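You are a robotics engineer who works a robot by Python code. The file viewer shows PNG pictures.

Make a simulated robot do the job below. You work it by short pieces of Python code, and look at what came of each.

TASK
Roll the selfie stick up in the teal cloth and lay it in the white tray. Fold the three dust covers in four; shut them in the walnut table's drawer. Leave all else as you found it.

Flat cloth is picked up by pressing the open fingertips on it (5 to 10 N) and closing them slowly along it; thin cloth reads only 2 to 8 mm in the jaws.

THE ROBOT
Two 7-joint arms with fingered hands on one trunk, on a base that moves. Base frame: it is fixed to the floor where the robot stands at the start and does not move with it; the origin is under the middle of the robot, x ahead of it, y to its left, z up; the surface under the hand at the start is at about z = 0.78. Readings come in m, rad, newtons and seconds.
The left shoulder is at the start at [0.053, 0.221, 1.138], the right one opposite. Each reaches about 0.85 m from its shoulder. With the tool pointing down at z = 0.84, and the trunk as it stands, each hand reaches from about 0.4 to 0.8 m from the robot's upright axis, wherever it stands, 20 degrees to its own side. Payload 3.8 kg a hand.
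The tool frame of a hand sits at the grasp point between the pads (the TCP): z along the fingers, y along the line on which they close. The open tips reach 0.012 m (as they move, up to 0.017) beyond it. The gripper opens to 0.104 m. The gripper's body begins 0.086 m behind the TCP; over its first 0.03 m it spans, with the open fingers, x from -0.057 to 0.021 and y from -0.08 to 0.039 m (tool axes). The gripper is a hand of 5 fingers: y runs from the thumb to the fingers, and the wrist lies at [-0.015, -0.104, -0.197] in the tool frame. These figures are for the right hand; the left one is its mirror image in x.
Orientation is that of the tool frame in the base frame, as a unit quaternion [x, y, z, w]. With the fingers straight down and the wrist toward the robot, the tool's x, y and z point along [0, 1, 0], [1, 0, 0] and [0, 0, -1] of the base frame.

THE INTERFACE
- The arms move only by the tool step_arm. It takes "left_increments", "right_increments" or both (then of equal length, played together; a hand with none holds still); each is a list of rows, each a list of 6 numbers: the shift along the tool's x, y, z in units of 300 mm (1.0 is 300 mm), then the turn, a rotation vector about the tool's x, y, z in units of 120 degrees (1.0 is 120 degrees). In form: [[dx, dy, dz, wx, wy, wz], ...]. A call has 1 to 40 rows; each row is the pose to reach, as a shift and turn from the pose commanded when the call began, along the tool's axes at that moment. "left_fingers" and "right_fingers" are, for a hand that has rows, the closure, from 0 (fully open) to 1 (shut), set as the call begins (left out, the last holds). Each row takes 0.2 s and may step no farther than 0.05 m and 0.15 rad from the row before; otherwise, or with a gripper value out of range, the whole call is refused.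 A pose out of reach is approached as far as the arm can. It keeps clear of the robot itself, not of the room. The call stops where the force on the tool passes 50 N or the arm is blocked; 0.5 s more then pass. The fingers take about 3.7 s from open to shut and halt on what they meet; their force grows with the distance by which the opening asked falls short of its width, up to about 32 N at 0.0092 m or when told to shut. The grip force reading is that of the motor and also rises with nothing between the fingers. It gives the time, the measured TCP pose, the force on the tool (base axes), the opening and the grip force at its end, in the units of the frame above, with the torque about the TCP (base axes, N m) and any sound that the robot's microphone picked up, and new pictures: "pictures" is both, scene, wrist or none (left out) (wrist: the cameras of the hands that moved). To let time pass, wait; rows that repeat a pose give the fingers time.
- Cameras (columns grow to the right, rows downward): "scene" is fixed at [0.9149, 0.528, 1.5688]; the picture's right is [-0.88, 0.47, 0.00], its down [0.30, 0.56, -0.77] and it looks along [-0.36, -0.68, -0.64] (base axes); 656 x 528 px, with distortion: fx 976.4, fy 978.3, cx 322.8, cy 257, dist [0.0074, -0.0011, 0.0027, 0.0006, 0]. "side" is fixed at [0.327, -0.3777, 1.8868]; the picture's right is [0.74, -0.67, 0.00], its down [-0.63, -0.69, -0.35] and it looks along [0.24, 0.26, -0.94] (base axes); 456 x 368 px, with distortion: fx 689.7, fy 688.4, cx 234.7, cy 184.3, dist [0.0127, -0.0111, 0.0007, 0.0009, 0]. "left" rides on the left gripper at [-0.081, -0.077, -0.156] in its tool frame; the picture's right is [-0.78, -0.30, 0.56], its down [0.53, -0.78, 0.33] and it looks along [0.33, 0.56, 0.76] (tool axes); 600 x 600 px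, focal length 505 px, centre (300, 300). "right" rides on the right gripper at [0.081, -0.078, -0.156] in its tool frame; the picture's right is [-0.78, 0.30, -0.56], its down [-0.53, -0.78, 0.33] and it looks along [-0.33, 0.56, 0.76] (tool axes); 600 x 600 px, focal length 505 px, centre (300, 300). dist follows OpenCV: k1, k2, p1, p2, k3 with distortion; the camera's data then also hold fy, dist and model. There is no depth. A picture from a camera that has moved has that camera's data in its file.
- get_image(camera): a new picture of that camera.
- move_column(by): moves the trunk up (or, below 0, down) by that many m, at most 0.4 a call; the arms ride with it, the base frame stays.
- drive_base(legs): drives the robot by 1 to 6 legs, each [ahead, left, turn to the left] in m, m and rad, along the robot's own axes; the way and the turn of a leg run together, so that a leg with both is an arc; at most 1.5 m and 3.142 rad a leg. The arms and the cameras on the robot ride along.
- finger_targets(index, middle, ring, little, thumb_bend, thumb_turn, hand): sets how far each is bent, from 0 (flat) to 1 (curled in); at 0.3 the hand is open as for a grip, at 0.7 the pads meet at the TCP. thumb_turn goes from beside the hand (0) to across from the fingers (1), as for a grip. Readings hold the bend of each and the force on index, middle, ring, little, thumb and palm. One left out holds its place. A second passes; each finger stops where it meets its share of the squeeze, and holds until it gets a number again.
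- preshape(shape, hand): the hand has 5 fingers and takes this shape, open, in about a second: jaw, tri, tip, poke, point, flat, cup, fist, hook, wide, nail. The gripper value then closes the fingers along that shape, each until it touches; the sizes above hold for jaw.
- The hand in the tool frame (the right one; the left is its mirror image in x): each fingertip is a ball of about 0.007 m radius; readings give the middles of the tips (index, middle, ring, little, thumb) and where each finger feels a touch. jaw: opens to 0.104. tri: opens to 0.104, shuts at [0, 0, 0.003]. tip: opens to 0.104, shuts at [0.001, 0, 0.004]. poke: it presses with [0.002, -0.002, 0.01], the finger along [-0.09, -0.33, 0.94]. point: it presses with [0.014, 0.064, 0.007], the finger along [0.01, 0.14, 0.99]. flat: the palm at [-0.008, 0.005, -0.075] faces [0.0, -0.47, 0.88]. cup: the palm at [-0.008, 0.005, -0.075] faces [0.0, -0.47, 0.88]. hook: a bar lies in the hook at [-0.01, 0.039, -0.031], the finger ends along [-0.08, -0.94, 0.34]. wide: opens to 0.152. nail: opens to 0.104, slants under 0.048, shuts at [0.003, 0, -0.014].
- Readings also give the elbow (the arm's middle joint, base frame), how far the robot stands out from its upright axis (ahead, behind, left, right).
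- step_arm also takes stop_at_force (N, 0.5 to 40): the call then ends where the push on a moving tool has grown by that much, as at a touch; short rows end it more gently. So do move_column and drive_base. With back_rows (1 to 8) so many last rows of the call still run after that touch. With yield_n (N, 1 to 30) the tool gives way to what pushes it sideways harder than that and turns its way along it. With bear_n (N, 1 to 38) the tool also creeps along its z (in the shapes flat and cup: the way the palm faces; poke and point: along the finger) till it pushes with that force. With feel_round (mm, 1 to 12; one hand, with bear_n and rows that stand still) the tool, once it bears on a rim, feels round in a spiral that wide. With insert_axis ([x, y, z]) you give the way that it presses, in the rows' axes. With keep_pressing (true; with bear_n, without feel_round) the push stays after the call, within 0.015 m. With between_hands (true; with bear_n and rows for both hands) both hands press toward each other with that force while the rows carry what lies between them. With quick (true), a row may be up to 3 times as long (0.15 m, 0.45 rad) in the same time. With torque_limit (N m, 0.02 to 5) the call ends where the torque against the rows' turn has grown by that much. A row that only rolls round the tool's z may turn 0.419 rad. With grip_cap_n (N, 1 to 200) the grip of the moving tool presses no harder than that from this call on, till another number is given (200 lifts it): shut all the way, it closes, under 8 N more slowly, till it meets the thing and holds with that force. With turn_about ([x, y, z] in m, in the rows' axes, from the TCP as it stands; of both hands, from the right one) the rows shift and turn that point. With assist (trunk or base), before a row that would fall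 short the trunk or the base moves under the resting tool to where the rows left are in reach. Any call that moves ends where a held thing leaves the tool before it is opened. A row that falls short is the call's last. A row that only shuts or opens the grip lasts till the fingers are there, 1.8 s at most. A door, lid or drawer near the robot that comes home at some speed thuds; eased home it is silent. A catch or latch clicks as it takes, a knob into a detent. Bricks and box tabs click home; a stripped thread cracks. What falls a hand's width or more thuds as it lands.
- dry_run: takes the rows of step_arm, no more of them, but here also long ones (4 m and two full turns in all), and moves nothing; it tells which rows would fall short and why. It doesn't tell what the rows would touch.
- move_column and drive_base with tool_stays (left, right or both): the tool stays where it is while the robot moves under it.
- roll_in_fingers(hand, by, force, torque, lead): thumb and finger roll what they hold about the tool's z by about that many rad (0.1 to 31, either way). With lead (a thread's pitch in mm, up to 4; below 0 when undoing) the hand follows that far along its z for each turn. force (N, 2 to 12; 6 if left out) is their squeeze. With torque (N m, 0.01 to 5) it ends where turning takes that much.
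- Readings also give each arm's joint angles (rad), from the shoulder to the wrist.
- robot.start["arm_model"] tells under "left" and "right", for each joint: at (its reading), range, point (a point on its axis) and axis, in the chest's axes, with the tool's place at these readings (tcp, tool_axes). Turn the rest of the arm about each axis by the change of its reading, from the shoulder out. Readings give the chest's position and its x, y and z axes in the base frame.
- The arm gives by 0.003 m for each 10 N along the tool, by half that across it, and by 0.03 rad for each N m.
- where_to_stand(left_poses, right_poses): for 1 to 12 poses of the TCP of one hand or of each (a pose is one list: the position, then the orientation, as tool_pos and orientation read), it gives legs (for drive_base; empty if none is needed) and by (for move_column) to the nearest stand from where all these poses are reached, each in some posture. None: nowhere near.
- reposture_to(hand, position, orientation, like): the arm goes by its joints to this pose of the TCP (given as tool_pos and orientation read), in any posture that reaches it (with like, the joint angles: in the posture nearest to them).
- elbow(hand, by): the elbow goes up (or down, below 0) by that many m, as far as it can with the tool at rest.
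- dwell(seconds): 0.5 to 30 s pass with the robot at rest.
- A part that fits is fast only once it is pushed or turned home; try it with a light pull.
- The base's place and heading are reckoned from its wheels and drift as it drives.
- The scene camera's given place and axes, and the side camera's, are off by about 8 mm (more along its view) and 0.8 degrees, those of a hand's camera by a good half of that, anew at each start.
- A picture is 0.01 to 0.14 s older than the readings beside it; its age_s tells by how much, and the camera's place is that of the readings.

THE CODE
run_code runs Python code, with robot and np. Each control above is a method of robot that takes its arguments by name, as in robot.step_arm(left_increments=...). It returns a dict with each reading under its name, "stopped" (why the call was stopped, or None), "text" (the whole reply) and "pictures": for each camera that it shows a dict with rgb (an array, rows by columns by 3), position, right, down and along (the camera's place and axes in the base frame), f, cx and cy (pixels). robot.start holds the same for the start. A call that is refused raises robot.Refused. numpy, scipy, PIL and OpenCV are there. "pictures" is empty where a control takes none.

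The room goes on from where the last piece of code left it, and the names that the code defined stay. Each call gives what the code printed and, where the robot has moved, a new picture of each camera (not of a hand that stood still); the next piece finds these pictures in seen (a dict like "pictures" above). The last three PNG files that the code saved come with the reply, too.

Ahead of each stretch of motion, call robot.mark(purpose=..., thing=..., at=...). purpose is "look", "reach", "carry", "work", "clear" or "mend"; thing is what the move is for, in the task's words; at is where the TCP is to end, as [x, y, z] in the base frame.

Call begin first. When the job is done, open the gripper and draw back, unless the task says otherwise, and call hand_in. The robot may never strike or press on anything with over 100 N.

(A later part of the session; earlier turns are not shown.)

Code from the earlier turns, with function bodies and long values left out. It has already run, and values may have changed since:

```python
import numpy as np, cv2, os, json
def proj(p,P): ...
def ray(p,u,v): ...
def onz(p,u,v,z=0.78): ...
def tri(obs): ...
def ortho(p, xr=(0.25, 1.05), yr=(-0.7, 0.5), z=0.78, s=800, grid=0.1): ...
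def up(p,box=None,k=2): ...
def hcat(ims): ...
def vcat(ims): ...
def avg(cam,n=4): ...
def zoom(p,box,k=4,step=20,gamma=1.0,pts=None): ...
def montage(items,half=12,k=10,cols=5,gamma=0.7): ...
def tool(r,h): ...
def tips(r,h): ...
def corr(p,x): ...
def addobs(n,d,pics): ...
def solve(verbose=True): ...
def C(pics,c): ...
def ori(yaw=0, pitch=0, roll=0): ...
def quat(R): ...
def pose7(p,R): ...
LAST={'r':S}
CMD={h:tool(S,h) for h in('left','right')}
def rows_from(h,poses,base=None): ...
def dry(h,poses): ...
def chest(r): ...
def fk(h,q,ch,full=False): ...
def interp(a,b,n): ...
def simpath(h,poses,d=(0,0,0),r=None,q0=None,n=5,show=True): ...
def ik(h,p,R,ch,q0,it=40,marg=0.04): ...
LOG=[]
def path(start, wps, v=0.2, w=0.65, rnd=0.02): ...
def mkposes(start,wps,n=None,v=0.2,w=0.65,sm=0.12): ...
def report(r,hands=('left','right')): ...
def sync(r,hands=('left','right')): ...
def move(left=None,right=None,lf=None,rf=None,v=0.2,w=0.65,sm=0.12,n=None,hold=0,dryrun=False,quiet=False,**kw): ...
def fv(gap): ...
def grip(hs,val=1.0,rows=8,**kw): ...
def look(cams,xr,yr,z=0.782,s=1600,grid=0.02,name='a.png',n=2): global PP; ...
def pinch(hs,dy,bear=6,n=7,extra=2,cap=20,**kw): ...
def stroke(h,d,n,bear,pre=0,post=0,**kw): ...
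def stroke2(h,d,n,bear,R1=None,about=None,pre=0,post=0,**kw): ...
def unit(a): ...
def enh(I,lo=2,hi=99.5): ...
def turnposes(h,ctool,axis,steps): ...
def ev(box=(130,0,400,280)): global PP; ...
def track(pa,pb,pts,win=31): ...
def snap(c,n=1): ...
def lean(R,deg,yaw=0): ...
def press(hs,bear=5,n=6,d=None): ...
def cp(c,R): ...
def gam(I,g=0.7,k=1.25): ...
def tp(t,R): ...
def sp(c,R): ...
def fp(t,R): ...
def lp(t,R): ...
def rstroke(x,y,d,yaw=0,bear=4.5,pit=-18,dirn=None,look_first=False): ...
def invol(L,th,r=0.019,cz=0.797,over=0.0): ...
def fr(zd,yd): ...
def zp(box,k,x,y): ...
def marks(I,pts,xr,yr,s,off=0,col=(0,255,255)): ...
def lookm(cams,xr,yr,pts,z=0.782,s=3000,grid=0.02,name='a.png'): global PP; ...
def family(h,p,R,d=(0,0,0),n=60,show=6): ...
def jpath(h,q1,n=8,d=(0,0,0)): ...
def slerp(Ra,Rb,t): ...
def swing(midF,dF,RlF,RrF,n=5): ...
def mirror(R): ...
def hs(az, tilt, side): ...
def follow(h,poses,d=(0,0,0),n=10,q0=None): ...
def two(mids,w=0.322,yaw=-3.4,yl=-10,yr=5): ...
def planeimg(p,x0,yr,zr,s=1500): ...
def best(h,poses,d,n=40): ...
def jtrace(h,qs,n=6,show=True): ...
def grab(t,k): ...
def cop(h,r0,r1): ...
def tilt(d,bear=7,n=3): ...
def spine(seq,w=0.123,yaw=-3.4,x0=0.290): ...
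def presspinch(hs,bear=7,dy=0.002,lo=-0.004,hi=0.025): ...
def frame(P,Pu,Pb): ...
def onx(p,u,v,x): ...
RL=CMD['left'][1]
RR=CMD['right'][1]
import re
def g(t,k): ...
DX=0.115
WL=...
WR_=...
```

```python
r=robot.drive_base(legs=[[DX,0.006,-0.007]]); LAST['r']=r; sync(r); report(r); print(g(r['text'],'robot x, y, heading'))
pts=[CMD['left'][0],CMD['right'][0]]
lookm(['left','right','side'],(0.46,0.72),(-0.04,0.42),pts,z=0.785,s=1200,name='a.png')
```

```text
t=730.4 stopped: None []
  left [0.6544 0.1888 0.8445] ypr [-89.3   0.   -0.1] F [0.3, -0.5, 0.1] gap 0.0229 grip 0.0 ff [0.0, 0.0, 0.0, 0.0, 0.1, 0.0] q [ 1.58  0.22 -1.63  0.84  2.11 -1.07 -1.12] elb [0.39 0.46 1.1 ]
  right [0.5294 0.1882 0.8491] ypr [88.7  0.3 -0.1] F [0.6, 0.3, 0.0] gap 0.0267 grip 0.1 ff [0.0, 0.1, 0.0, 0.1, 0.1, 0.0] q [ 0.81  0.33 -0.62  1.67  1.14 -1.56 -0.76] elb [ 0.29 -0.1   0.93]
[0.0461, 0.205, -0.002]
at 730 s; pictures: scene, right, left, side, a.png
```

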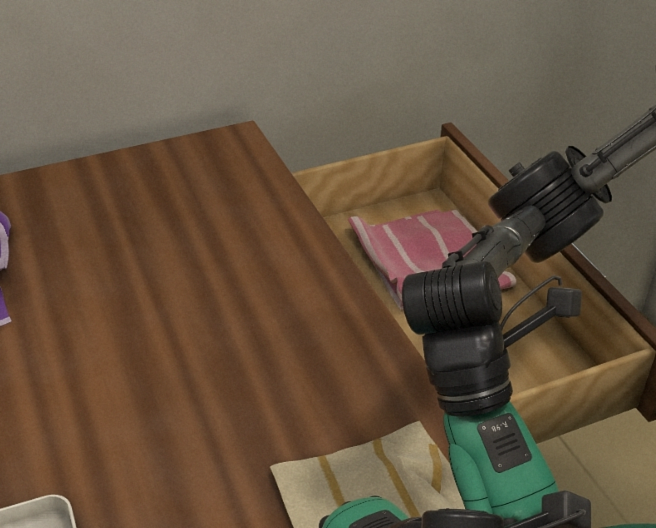

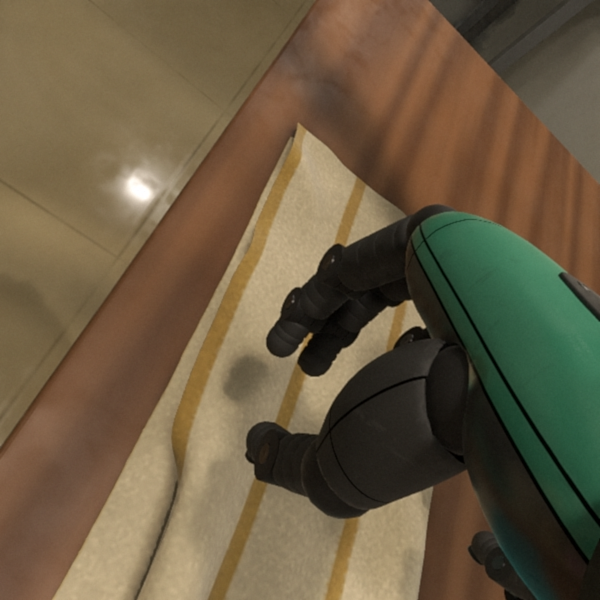

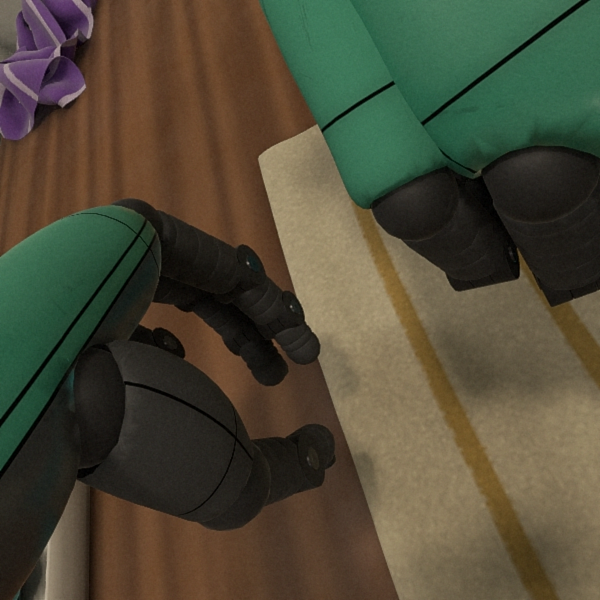

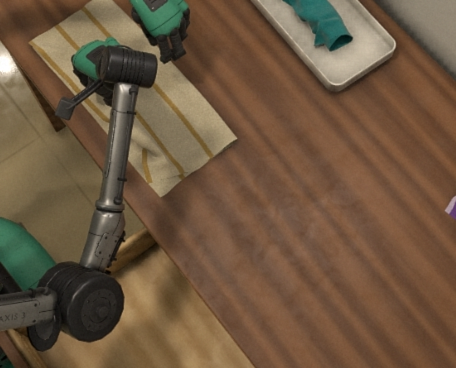

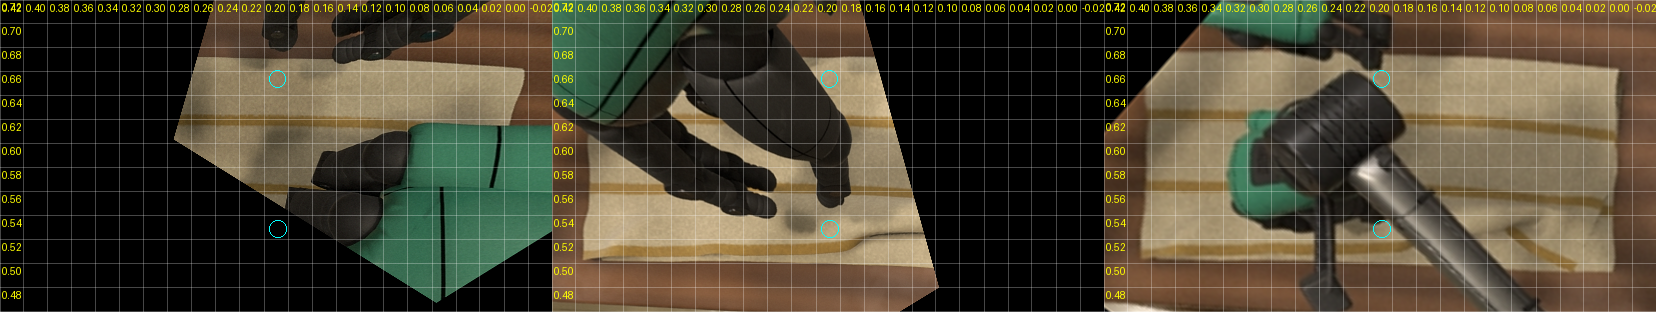

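```python
robot.mark(purpose='reach',thing='yellow dust cover (middle of the strip)',at=[0.651,0.186,0.79])
r=move(left=[(np.array([0.651,0.187,0.793]),ori(-90.5,0))],right=[(np.array([0.533,0.187,0.801]),ori(89,0))],lf=fv(0.045),rf=fv(0.045),v=0.06,n=6)
robot.mark(purpose='work',thing='yellow dust cover (second fold)',at=[0.651,0.186,0.83])
r=presspinch(['left','right'])
```

```text
t=732.1 stopped: None []
  left [0.6511 0.1873 0.7929] ypr [-90.2  -0.   -0.1] F [0.3, -0.4, 0.3] gap 0.0441 grip 0.0 ff [0.1, 0.1, 0.1, 0.0, 0.0, 0.0] q [ 1.48  0.16 -1.6   0.73  2.08 -1.05 -1.22] elb [0.38 0.44 1.07]
  right [0.5328 0.187  0.8018] ypr [88.7  0.3 -0.1] F [0.7, -0.1, -0.2] gap 0.0435 grip 0.1 ff [0.0, 0.1, 0.0, 0.0, 0.1, 0.1] q [ 0.76  0.33 -0.64  1.59  1.11 -1.47 -0.84] elb [ 0.28 -0.1   0.92]
t=733.8 stopped: None []
  left [0.6505 0.1866 0.7869] ypr [-90.2  -0.1   0. ] F [0.7, 0.6, 7.1] gap 0.0452 grip 0.1 ff [0.0, 0.0, 0.1, 0.0, 0.0, 0.0] q [ 1.47  0.15 -1.6   0.7   2.08 -1.05 -1.24] elb [0.38 0.44 1.06]
  right [0.5324 0.1878 0.7948] ypr [89.1 -0.3  0. ] F [1.2, -0.9, 6.9] gap 0.0438 grip 0.0 ff [0.0, 0.0, 0.0, 0.0, 0.0, 0.0] q [ 0.75  0.33 -0.64  1.57  1.12 -1.45 -0.87] elb [ 0.28 -0.09  0.92]
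cop {'left': (np.float64(6.8), array([-0.0093,  0.0192])), 'right': (np.float64(7.1), array([0.0011, 0.0236]))}
t=738.2 stopped: None []
  left [0.6497 0.1846 0.7872] ypr [-90.2   0.    0. ] F [-1.5, 1.4, 8.3] gap 0.0 grip 20.1 ff [0.1, 0.1, 0.0, 0.0, 0.0, 0.0] q [ 1.47  0.15 -1.6   0.7   2.08 -1.04 -1.24] elb [0.38 0.44 1.06]
  right [0.5324 0.1893 0.7954] ypr [89.1 -0.2 -0.1] F [1.8, -1.0, 7.1] gap 0.0 grip 19.8 ff [0.0, 0.1, 0.0, 0.0, 0.1, 0.1] q [ 0.75  0.32 -0.65  1.57  1.12 -1.45 -0.87] elb [ 0.28 -0.09  0.92]
['left_fingertips: [[-0.0122, 0.0006, 0.0038], [0.0089, 0.0016, 0.0032], [0.0245, -0.0052, -0.0644], [0.0368, -0.0045, -0.07], [0.0013, -0.0103, 0.0032]]', 'right_fingertips: [[0.0073, -0.0001, 0.0027], [-0.0073, 0.0031, 0.0039], [-0.0246, -0.0051, -0.0647], [-0.037, -0.0047, -0.0702], [-0.0019, -0.0114, 0.0041]]']
at 738 s; pictures: scene, right, left, side
```

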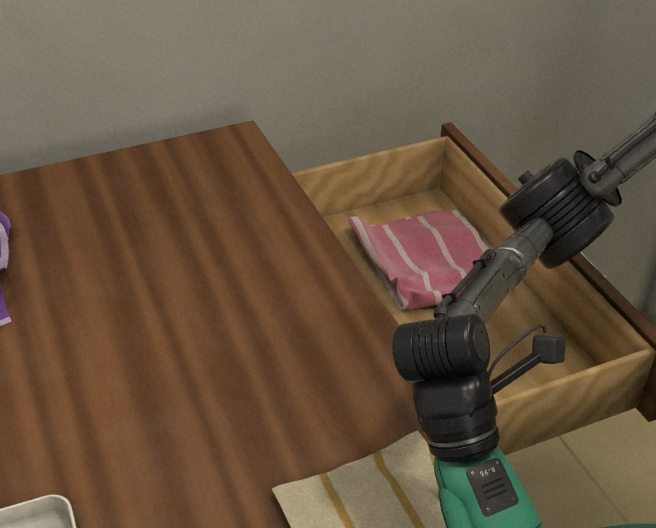

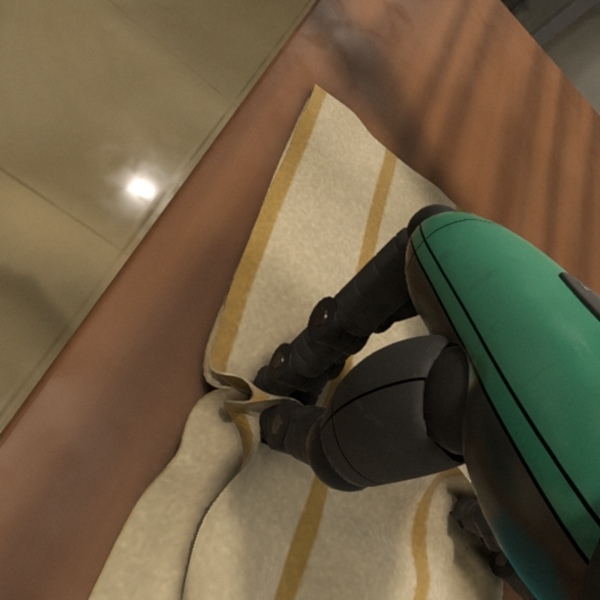

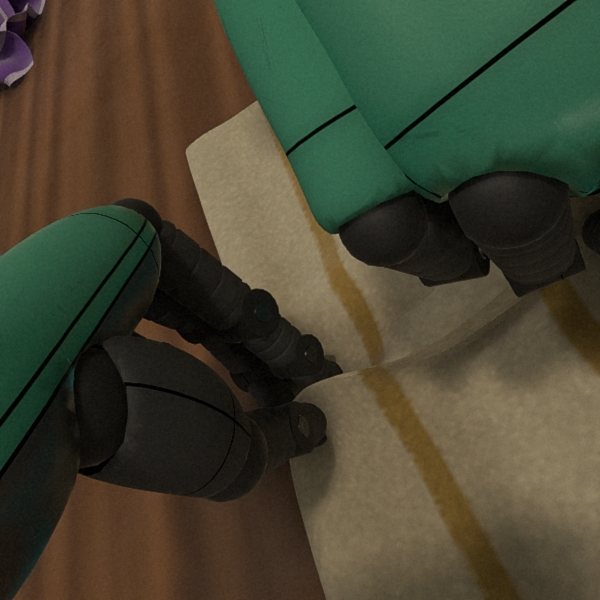

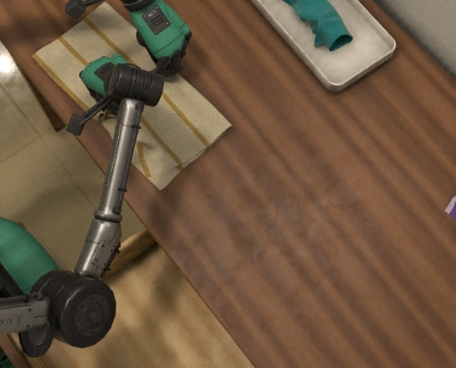

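```python
robot.mark(purpose='work',thing='yellow dust cover (second fold)',at=[0.645,0.186,1.0])
RLy=ori(-90.5,0); RRy=ori(89,0)
r=move(left=[(np.array([0.650,0.185,0.842]),RLy)],right=[(np.array([0.533,0.189,0.849]),RRy)],v=0.06)
```

```text
t=740.0 stopped: None []
  left [0.6508 0.1853 0.8386] ypr [-90.6   0.    0. ] F [0.4, -0.4, 0.2] gap 0.0 grip 19.5 ff [0.0, 0.1, 0.0, 0.1, 0.0, 0.0] q [ 1.54  0.21 -1.57  0.83  2.05 -1.09 -1.14] elb [0.39 0.46 1.09]
  right [0.533  0.1883 0.8441] ypr [88.7  0.3  0.5] F [0.6, -0.1, 0.0] gap 0.0 grip 20.4 ff [0.0, 0.0, 0.0, 0.1, 0.0, 0.0] q [ 0.82  0.32 -0.62  1.63  1.14 -1.55 -0.78] elb [ 0.29 -0.09  0.93]
at 740 s; pictures: scene, right, left, side
```

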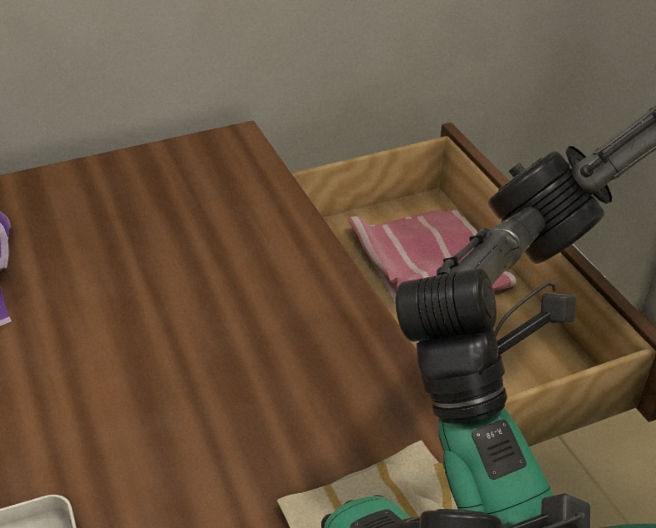

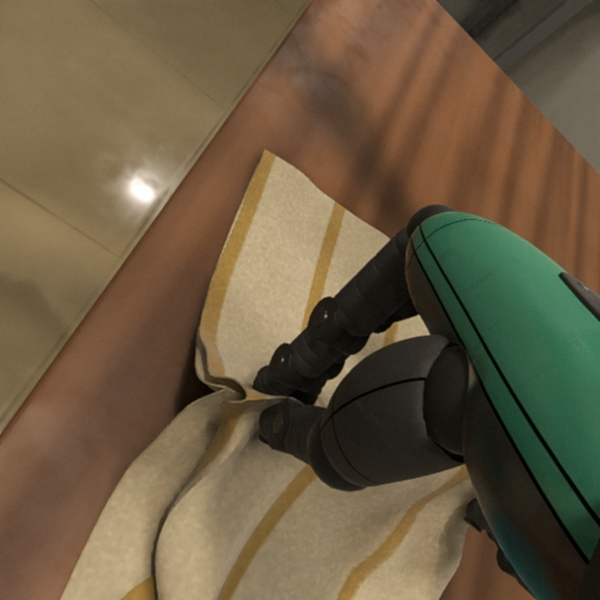

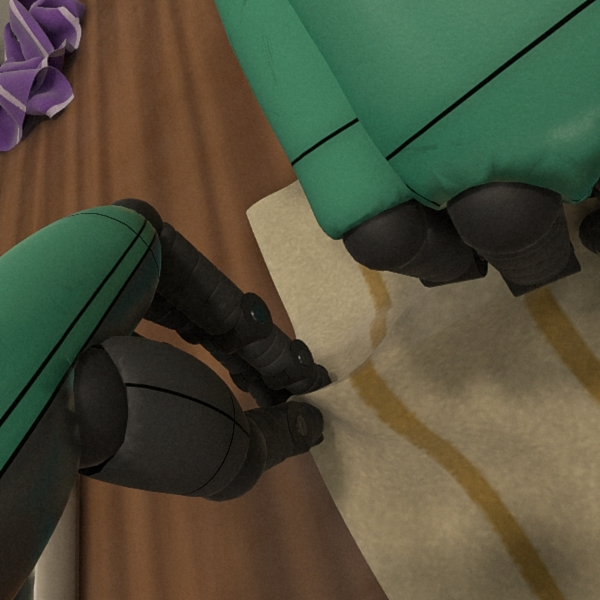

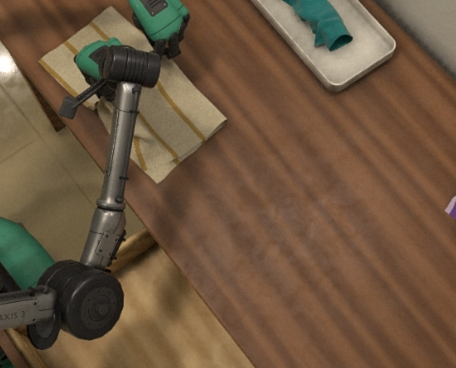

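```python
r=move(left=[(np.array([0.635,0.186,1.0]),RLy)],right=[(np.array([0.516,0.188,1.005]),RRy)],v=0.10)
ps=snap('scene',2)
hcat([ortho(ps,(0.10,0.50),(-0.55,0.08),z=0.737,s=1200,grid=0.02),ortho(ps,(0.10,0.50),(-0.55,0.08),z=0.657,s=1200,grid=0.02)]).save('a.png')
```

```text
t=742.6 stopped: None []
  left [0.6353 0.186  0.9963] ypr [-90.6   0.    0. ] F [0.3, -0.6, -0.1] gap 0.0 grip 20.4 ff [0.0, 0.0, 0.0, 0.1, 0.1, 0.1] q [ 1.81  0.3  -1.53  1.02  2.11 -1.25 -0.92] elb [0.39 0.48 1.16]
  right [0.5168 0.1884 0.9995] ypr [88.9  0.3  0.5] F [0.8, -0.2, -0.1] gap 0.0 grip 19.5 ff [0.0, 0.0, 0.0, 0.0, 0.0, 0.1] q [ 1.1   0.32 -0.58  1.74  1.33 -1.77 -0.51] elb [ 0.34 -0.09  0.99]
at 744 s; pictures: scene, right, left, side, a.png
```

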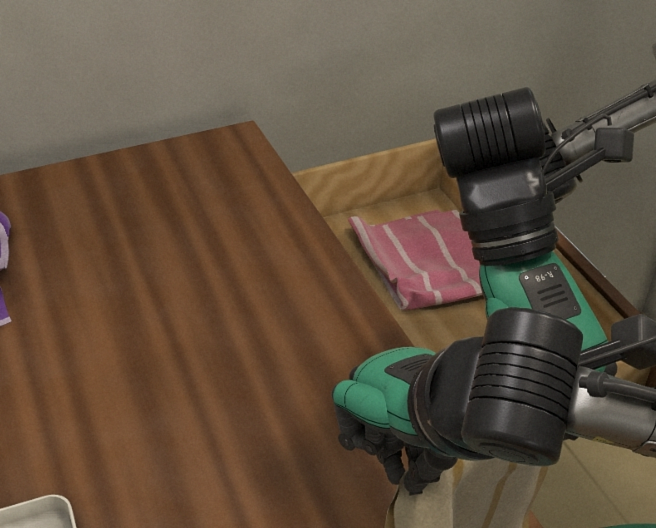

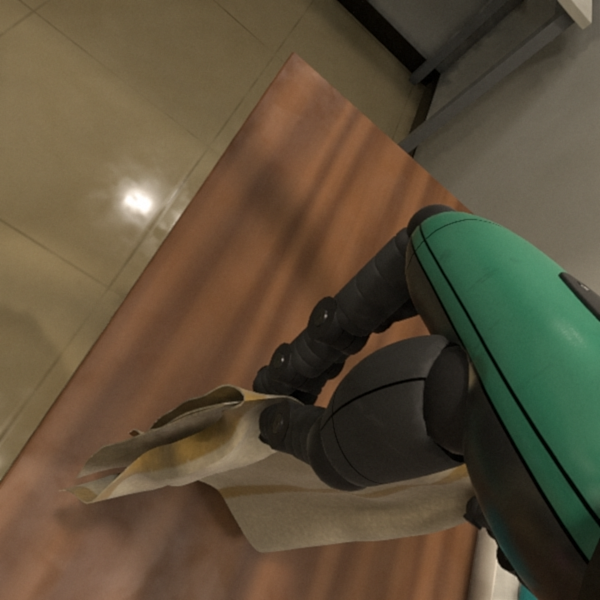

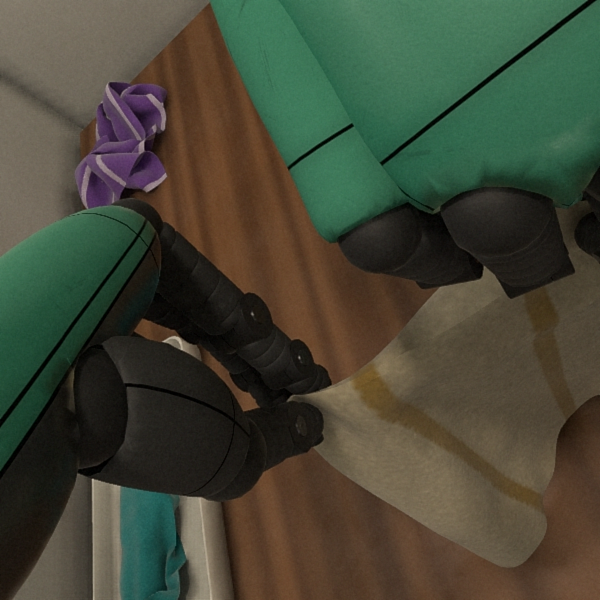

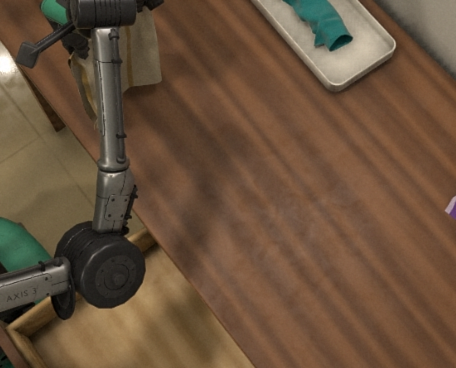

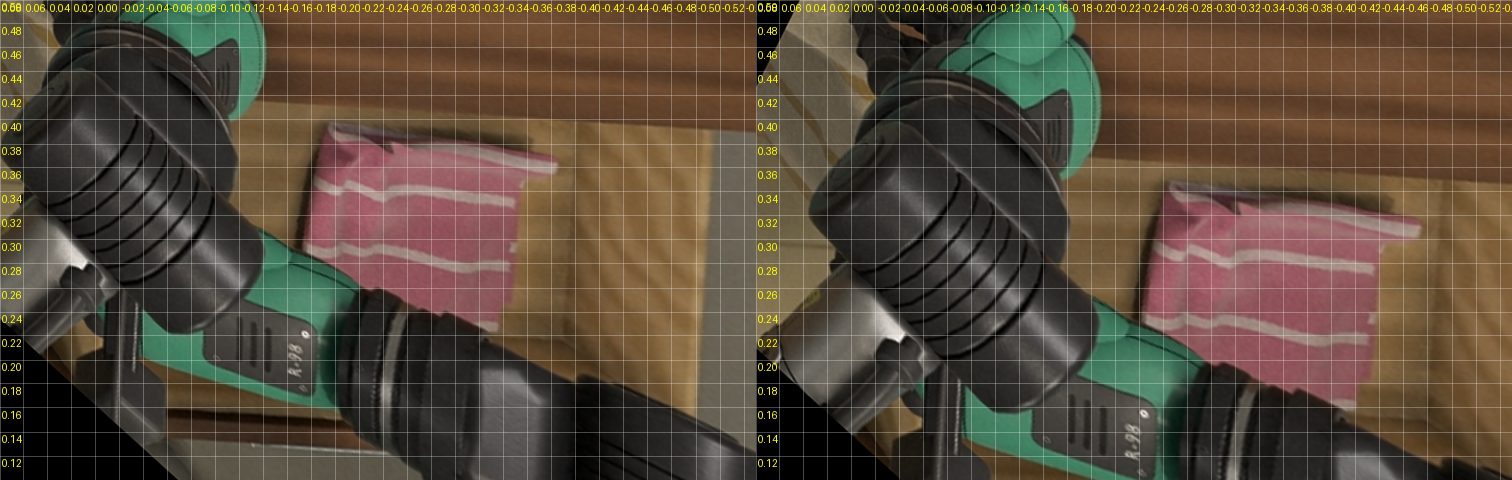

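```python
robot.mark(purpose='carry',thing='yellow dust cover',at=[0.34,-0.225,0.67])
r=robot.drive_base(legs=[[-0.094,0,0],[0,-0.18,-0.29]]); LAST['r']=r; sync(r); report(r); print(g(r['text'],'robot x, y, heading'))
seq=[(-0.075,0.97,0,0),(-0.042,0.88,-3,-8),(-0.040,0.846,-6,-12,0.08),(-0.070,0.820,-10,-14,0.08),(-0.158,0.752,-16,-17,0.1),(-0.224,0.686,-22,-19,0.08)]
WL,WR_=spine(seq,w=0.119,x0=0.294)
simpath('left',[w[:2] for w in WL]); simpath('right',[w[:2] for w in WR_])
r=move(left=WL,right=WR_,dryrun=True)
```

```text
t=747.1 stopped: None []
  left [ 0.4889 -0.1514  0.9963] ypr [-106.7    0.     0. ] F [0.1, -0.4, 0.0] gap 0.0 grip 19.9 ff [0.0, 0.0, 0.0, 0.1, 0.1, 0.1] q [ 1.81  0.3  -1.54  1.02  2.11 -1.25 -0.92] elb [0.33 0.2  1.16]
  right [ 0.3752 -0.1162  0.9998] ypr [72.8  0.   0.2] F [1.0, -0.2, -0.4] gap 0.0 grip 20.4 ff [0.0, 0.1, 0.0, 0.1, 0.0, 0.1] q [ 1.1   0.32 -0.57  1.74  1.33 -1.76 -0.51] elb [ 0.13 -0.34  0.99]
[-0.0735, 0.0296, -0.283]
   left [ 0.349 -0.079  0.966] err 0.000 0.00 (max 0.000 0.00) q [ 1.73  0.81 -1.5   1.99  1.72 -1.   -0.19] elbow [0.31 0.35 1.14] wrist [0.37 0.02 1.16]
   left [ 0.351 -0.046  0.876] err 0.000 0.00 (max 0.000 0.00) q [ 1.53  0.88 -1.53  2.02  1.55 -0.95 -0.25] elbow [0.3  0.37 1.1 ] wrist [0.37 0.05 1.08]
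   left [ 0.351 -0.044  0.842] err 0.000 0.00 (max 0.000 0.00) q [ 1.44  0.84 -1.51  1.98  1.46 -0.98 -0.24] elbow [0.3  0.36 1.08] wrist [0.37 0.04 1.05]
   left [ 0.349 -0.074  0.816] err 0.000 0.00 (max 0.000 0.00) q [ 1.38  0.68 -1.5   1.87  1.36 -1.05 -0.18] elbow [0.31 0.32 1.06] wrist [ 0.37 -0.01  1.03]
   left [ 0.344 -0.162  0.748] err 0.000 0.00 (max 0.000 0.00) q [ 1.3   0.28 -1.54  1.47  1.23 -1.08 -0.16] elbow [0.31 0.2  1.02] wrist [ 0.36 -0.12  0.97]
   left [ 0.34  -0.228  0.682] err 0.000 0.00 (max 0.000 0.00) q [ 1.21 -0.12 -1.55  0.91  1.19 -1.08 -0.3 ] elbow [0.26 0.1  1.  ] wrist [ 0.36 -0.21  0.9 ]
   right [ 0.23  -0.071  0.97 ] err 0.000 0.00 (max 0.000 0.00) q [ 1.1   0.67 -0.84  2.25  1.62 -1.5  -0.39] elbow [ 0.07 -0.41  1.01] wrist [ 0.24 -0.18  1.17]
   right [ 0.232 -0.038  0.88 ] err 0.000 0.00 (max 0.000 0.00) q [ 0.93  0.74 -1.02  2.22  1.49 -1.18 -0.57] elbow [ 0.04 -0.42  0.98] wrist [ 0.24 -0.17  1.06]
   right [ 0.232 -0.036  0.846] err 0.000 0.00 (max 0.000 0.00) q [ 0.84  0.77 -1.05  2.17  1.51 -1.07 -0.7 ] elbow [ 0.02 -0.42  0.97] wrist [ 0.24 -0.18  1.02]
   right [ 0.23  -0.066  0.82 ] err 0.000 0.00 (max 0.000 0.00) q [ 0.76  0.86 -1.01  2.13  1.6  -1.02 -0.89] elbow [-0.01 -0.43  0.97] wrist [ 0.24 -0.22  0.99]
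   right [ 0.225 -0.154  0.752] err 0.000 0.00 (max 0.000 0.00) q [ 0.56  1.   -0.9   1.93  1.86 -1.03 -1.36] elbow [-0.06 -0.45  0.98] wrist [ 0.23 -0.31  0.91]
   right [ 0.221 -0.22   0.686] err 0.000 0.00 (max 0.000 0.00) q [ 0.43  0.94 -0.79  1.64  1.95 -1.15 -1.69] elbow [-0.08 -0.43  0.96] wrist [ 0.23 -0.38  0.84]
25 rows; every row is in reach
left
at 748 s; pictures: scene, right, left, side
```

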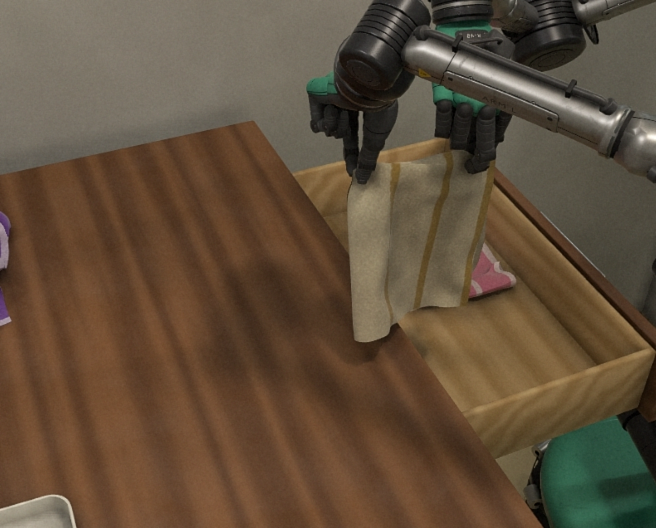

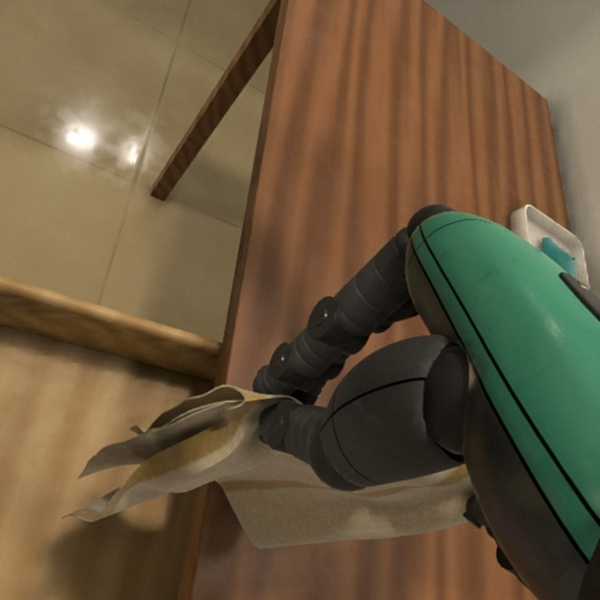

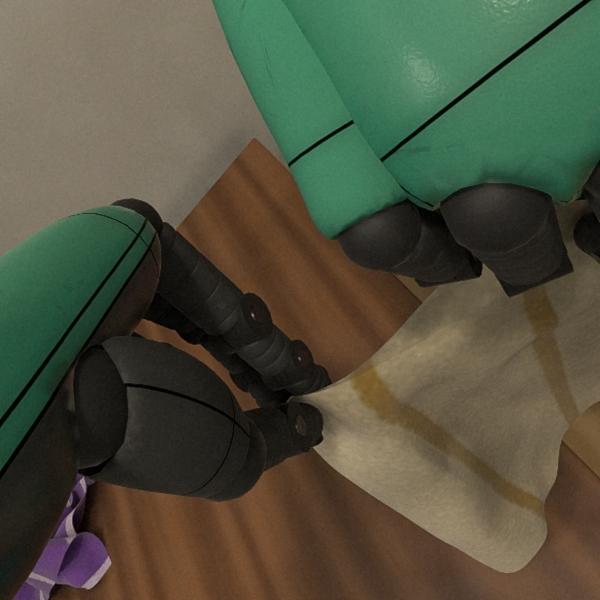

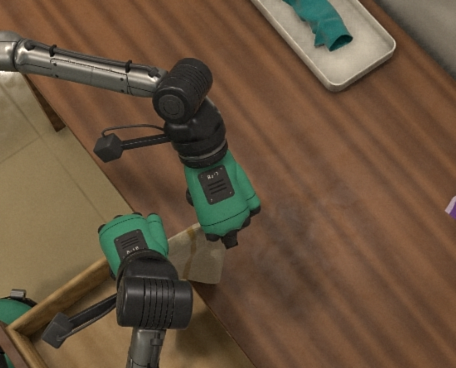

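```python
pr=snap('right'); ps=snap('scene',2); pl=snap('left')
for uv in [(0,277),(110,310),(220,343),(0,287),(220,354)]: print('top',uv,onz(pr,*uv,0.737).round(3))
for uv in [(0,325),(110,350),(212,380)]: print('floor',uv,onz(pr,*uv,0.655).round(3))
for uv in [(468,413),(560,382),(650,349)]: print('scene top',uv,onz(ps,*uv,0.737).round(3))
print(tri([(ps,358,342),(pl,510,572)]))
print(tri([(ps,463,305),(pr,80,477)]))
hcat([zoom(pr,(0,240,320,560),k=2.5,step=20,gamma=0.8),zoom(ps,(330,130,530,360),k=3.5,step=20,gamma=0.8)]).save('a.png')
```

```text
top (0, 277) [0.267 0.006 0.737]
top (110, 310) [0.351 0.003 0.737]
top (220, 343) [ 0.455 -0.001  0.737]
top (0, 287) [ 0.269 -0.002  0.737]
top (220, 354) [ 0.457 -0.012  0.737]
floor (0, 325) [ 0.277 -0.006  0.655]
floor (110, 350) [ 0.375 -0.006  0.655]
floor (212, 380) [ 0.486 -0.013  0.655]
scene top (468, 413) [ 0.417 -0.018  0.737]
scene top (560, 382) [ 0.296 -0.009  0.737]
scene top (650, 349) [ 0.167 -0.004  0.737]
(array([ 0.5145, -0.0895,  0.8236]), [4.688519883923218, 9.637238679866481])
(array([ 0.3504, -0.1348,  0.7742]), [0.40468754628940934, 0.7513384421867974])
at 752 s; pictures: a.png
```

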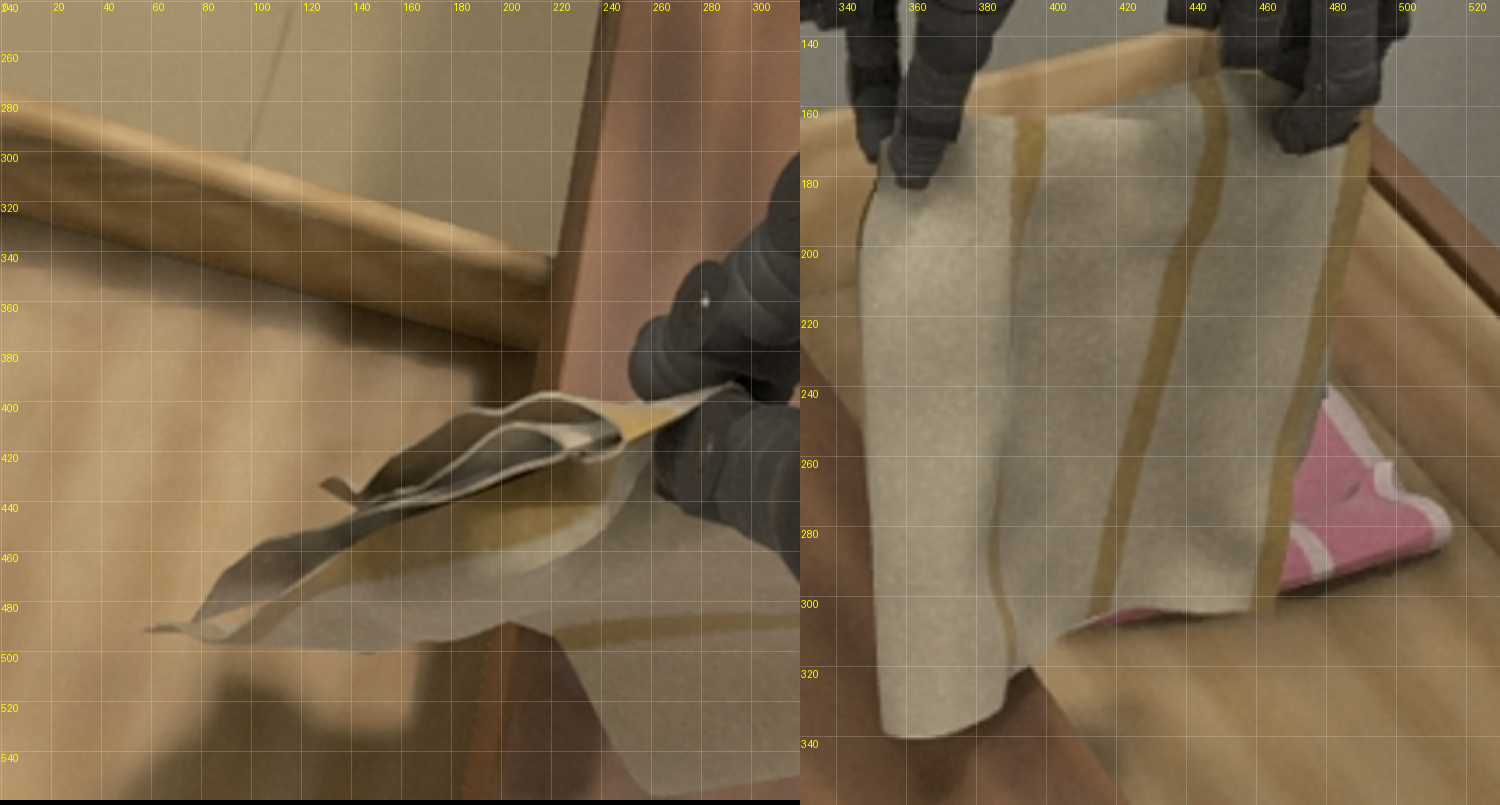

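```python
pr=snap('right'); ps=snap('scene',1); pl=snap('left'); pd=snap('side',1)
vcat([hcat([zoom(pr,(0,340,320,600),k=2.5,step=20,gamma=0.8),zoom(ps,(330,140,530,360),k=3,step=20,gamma=0.8)]),hcat([zoom(pl,(280,300,600,600),k=2,step=20,gamma=0.8),zoom(pd,(120,190,280,320),k=4.5,step=20,gamma=0.8)])]).save('a.png')
```

```text
at 752 s; pictures: a.png
```

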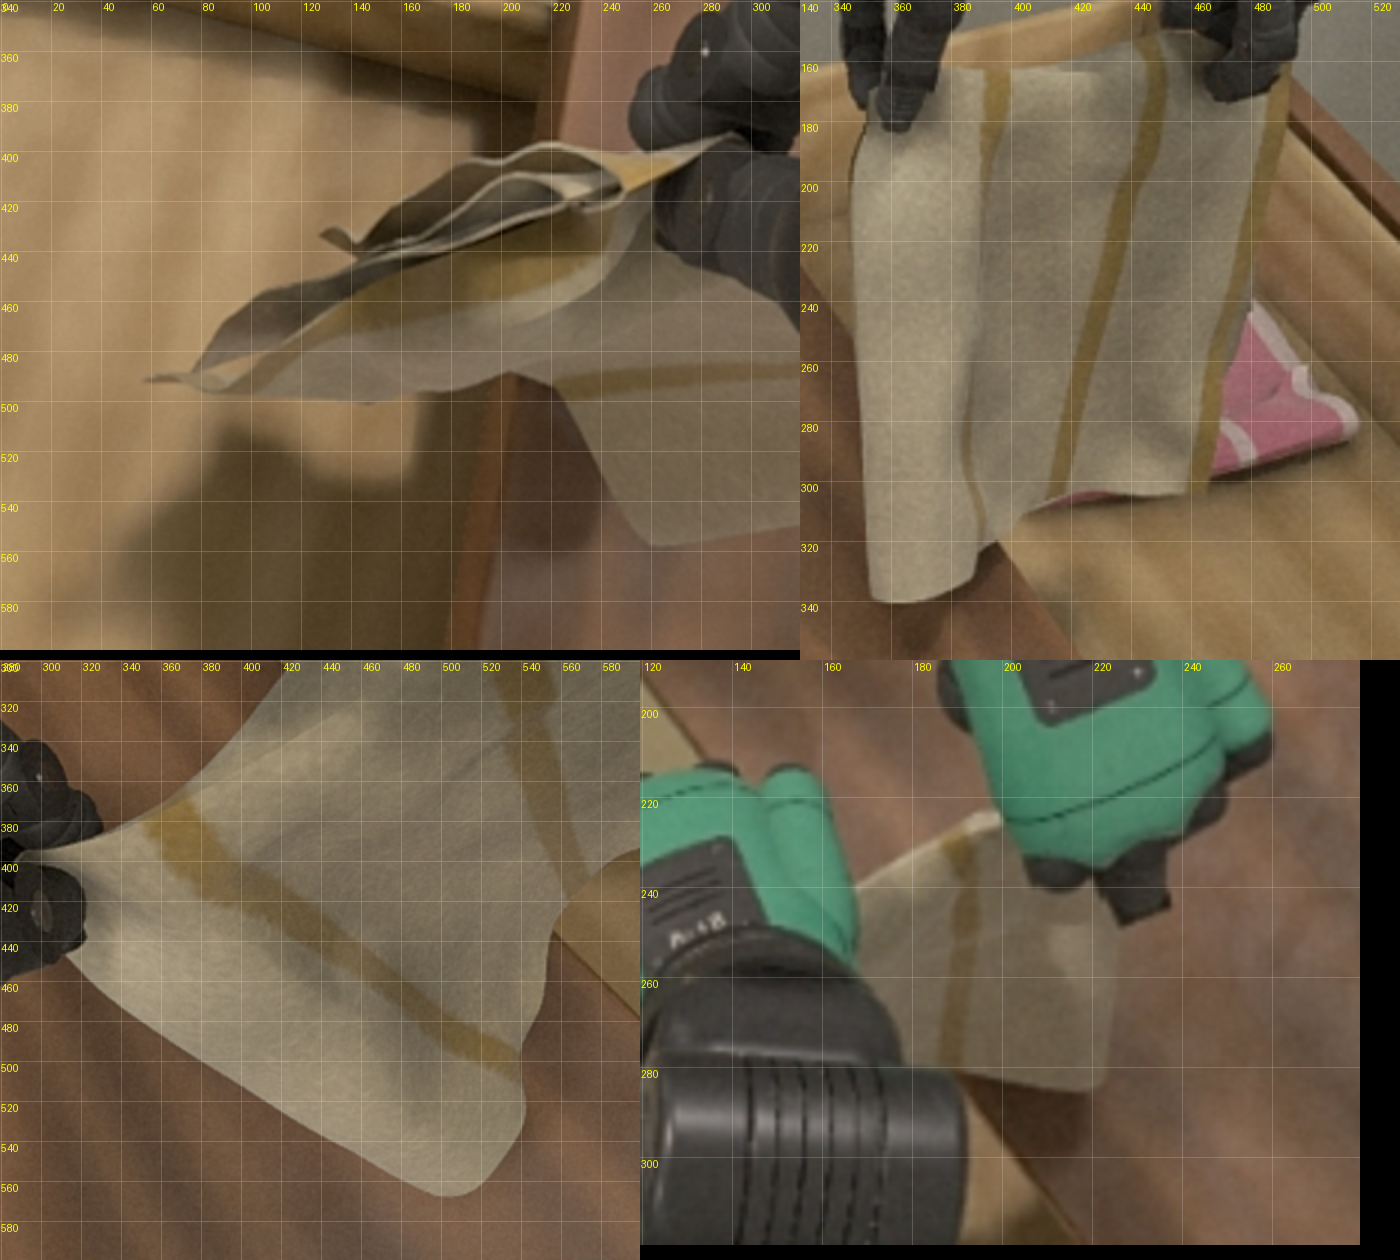

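```python
print(tri([(pd,220,285),(pr,263,558)]))
seq=[(-0.115,0.975,-6,-4),(-0.105,0.885,-22,-15),(-0.060,0.856,-26,-17,0.08)]
WL,WR_=spine(seq,w=0.119,x0=0.294)
r=move(left=WL,right=WR_,dryrun=True)
if 'every row is in reach' in r['text']:
    r=move(left=WL,right=WR_,v=0.13)
pr=snap('right'); ps=snap('scene',1); pl=snap('left'); pd=snap('side',1)
hcat([zoom(pr,(0,240,400,600),k=2,step=20,gamma=0.8),zoom(ps,(400,180,656,460),k=2.6,step=20,gamma=0.8)]).save('a.png')
```

```text
(array([ 0.4682, -0.184 ,  0.8208]), [4.160556077885224, 10.491521393047075])
12 rows; every row is in reach
left 
t=755.1 stopped: None []
  left [ 0.3502 -0.0633  0.8515] ypr [-93.3  25.9  -0.1] F [0.1, -0.6, 0.1] gap 0.0 grip 20.3 ff [0.0, 0.1, 0.0, 0.0, 0.0, 0.0] q [ 1.88  0.48 -1.93  1.79  1.67 -1.07 -0.08] elb [0.33 0.26 1.17]
  right [ 0.2309 -0.0568  0.8562] ypr [ 86.6 -16.7   0. ] F [0.4, -0.1, -0.8] gap 0.0 grip 20.0 ff [0.0, 0.1, 0.1, 0.1, 0.1, 0.0] q [ 0.42  0.56 -0.56  2.18  1.42 -1.4  -0.85] elb [-0.03 -0.36  0.9 ]
at 756 s; pictures: scene, right, left, side, a.png
```

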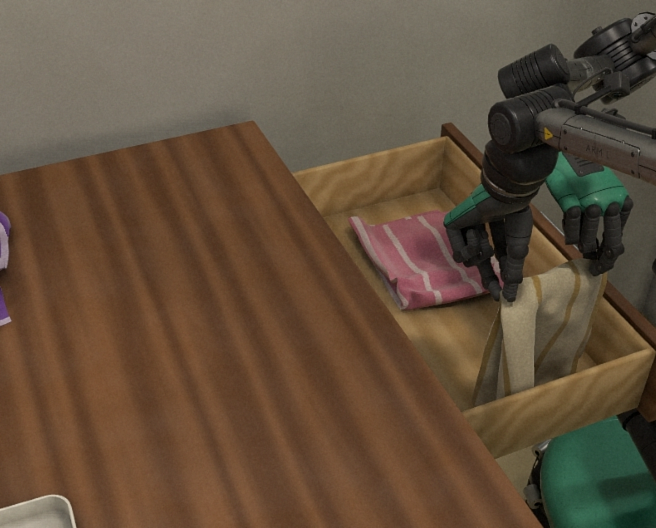

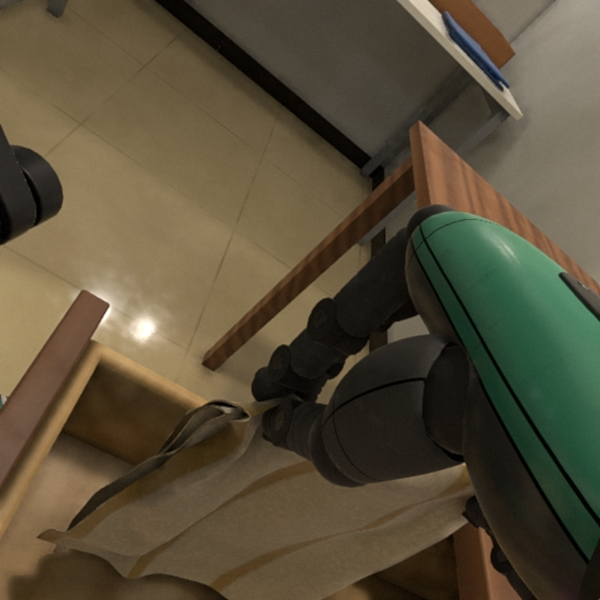

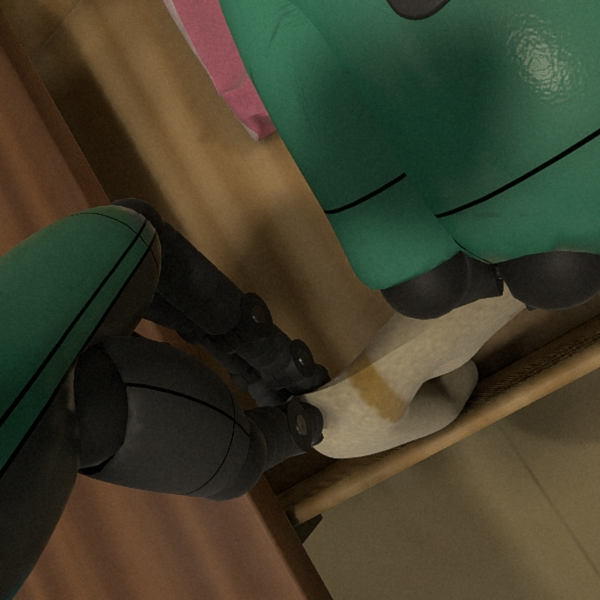

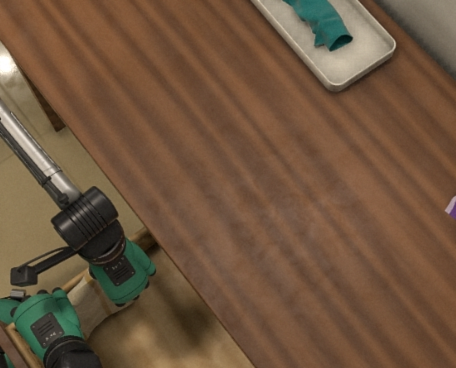

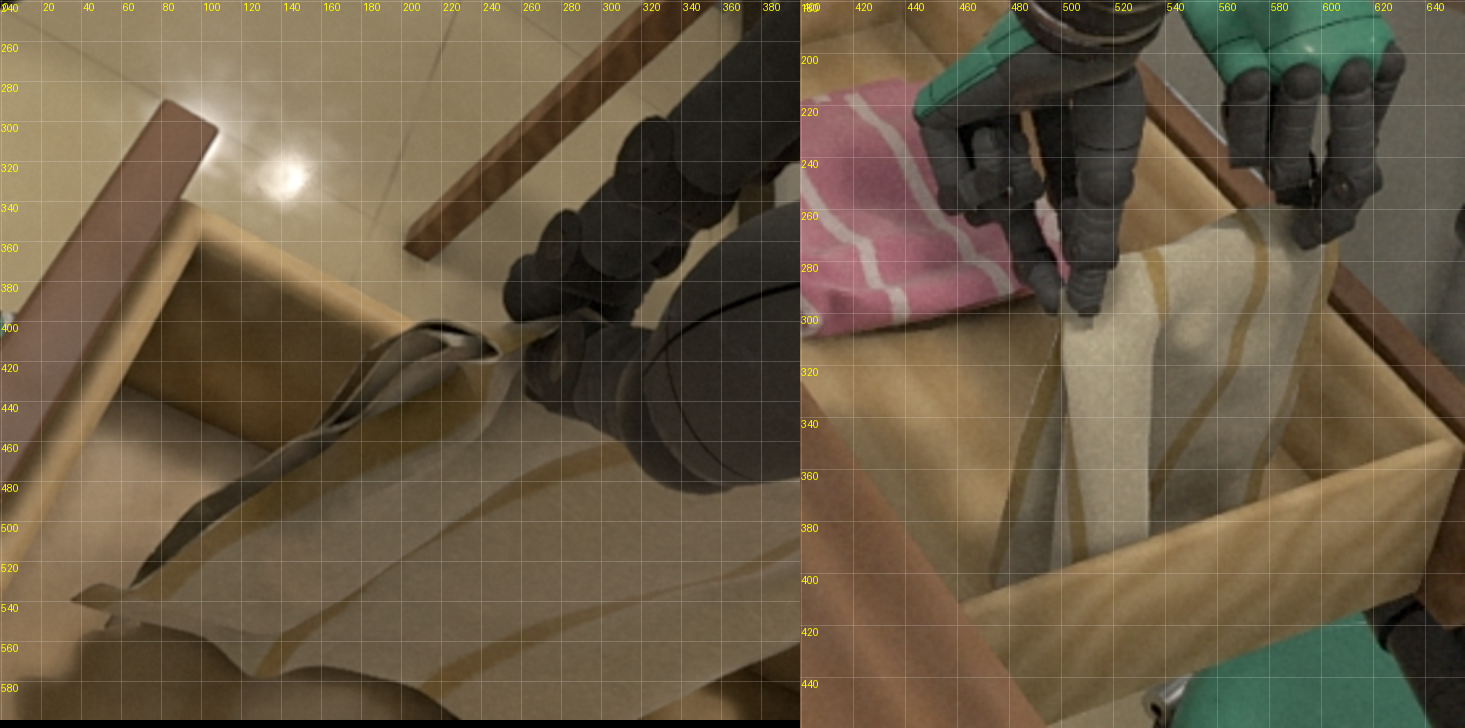

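```python
print(onz(pr,35,540,0.66).round(3),onz(pr,35,540,0.68).round(3),onz(pr,128,577,0.67).round(3))
seq=[(-0.078,0.836,-26,-17,0.08),(-0.118,0.812,-26,-18,0.08),(-0.178,0.755,-25,-19,0.1)]
WL,WR_=spine(seq,w=0.120,x0=0.296)
r=move(left=WL,right=WR_,dryrun=True)
if 'every row is in reach' in r['text']:
    r=move(left=WL,right=WR_,v=0.1)
pr=snap('right'); ps=snap('scene',1); pl=snap('left'); pd=snap('side',1)
hcat([zoom(pr,(0,240,400,600),k=2,step=20,gamma=0.8),zoom(ps,(400,180,656,460),k=2.6,step=20,gamma=0.8)]).save('a.png')
```

```text
[ 0.201 -0.068  0.66 ] [ 0.198 -0.074  0.68 ] [ 0.256 -0.074  0.67 ]
11 rows; every row is in reach
left 
t=758.6 stopped: None []
  left [ 0.3455 -0.1816  0.7506] ypr [-93.2  24.9   0.2] F [0.1, -0.4, 0.4] gap 0.0 grip 20.1 ff [0.1, 0.0, 0.0, 0.0, 0.0, 0.1] q [ 1.64  0.04 -1.96  1.26  1.63 -0.96 -0.12] elb [0.32 0.13 1.1 ]
  right [ 0.2253 -0.1745  0.7553] ypr [ 86.7 -18.7  -0.1] F [1.0, 0.0, -1.0] gap 0.0 grip 20.1 ff [0.0, 0.1, 0.1, 0.0, 0.1, 0.0] q [ 0.2   0.71 -0.36  1.9   1.62 -1.4  -1.37] elb [-0.1  -0.38  0.91]
at 759 s; pictures: scene, right, left, side, a.png
```

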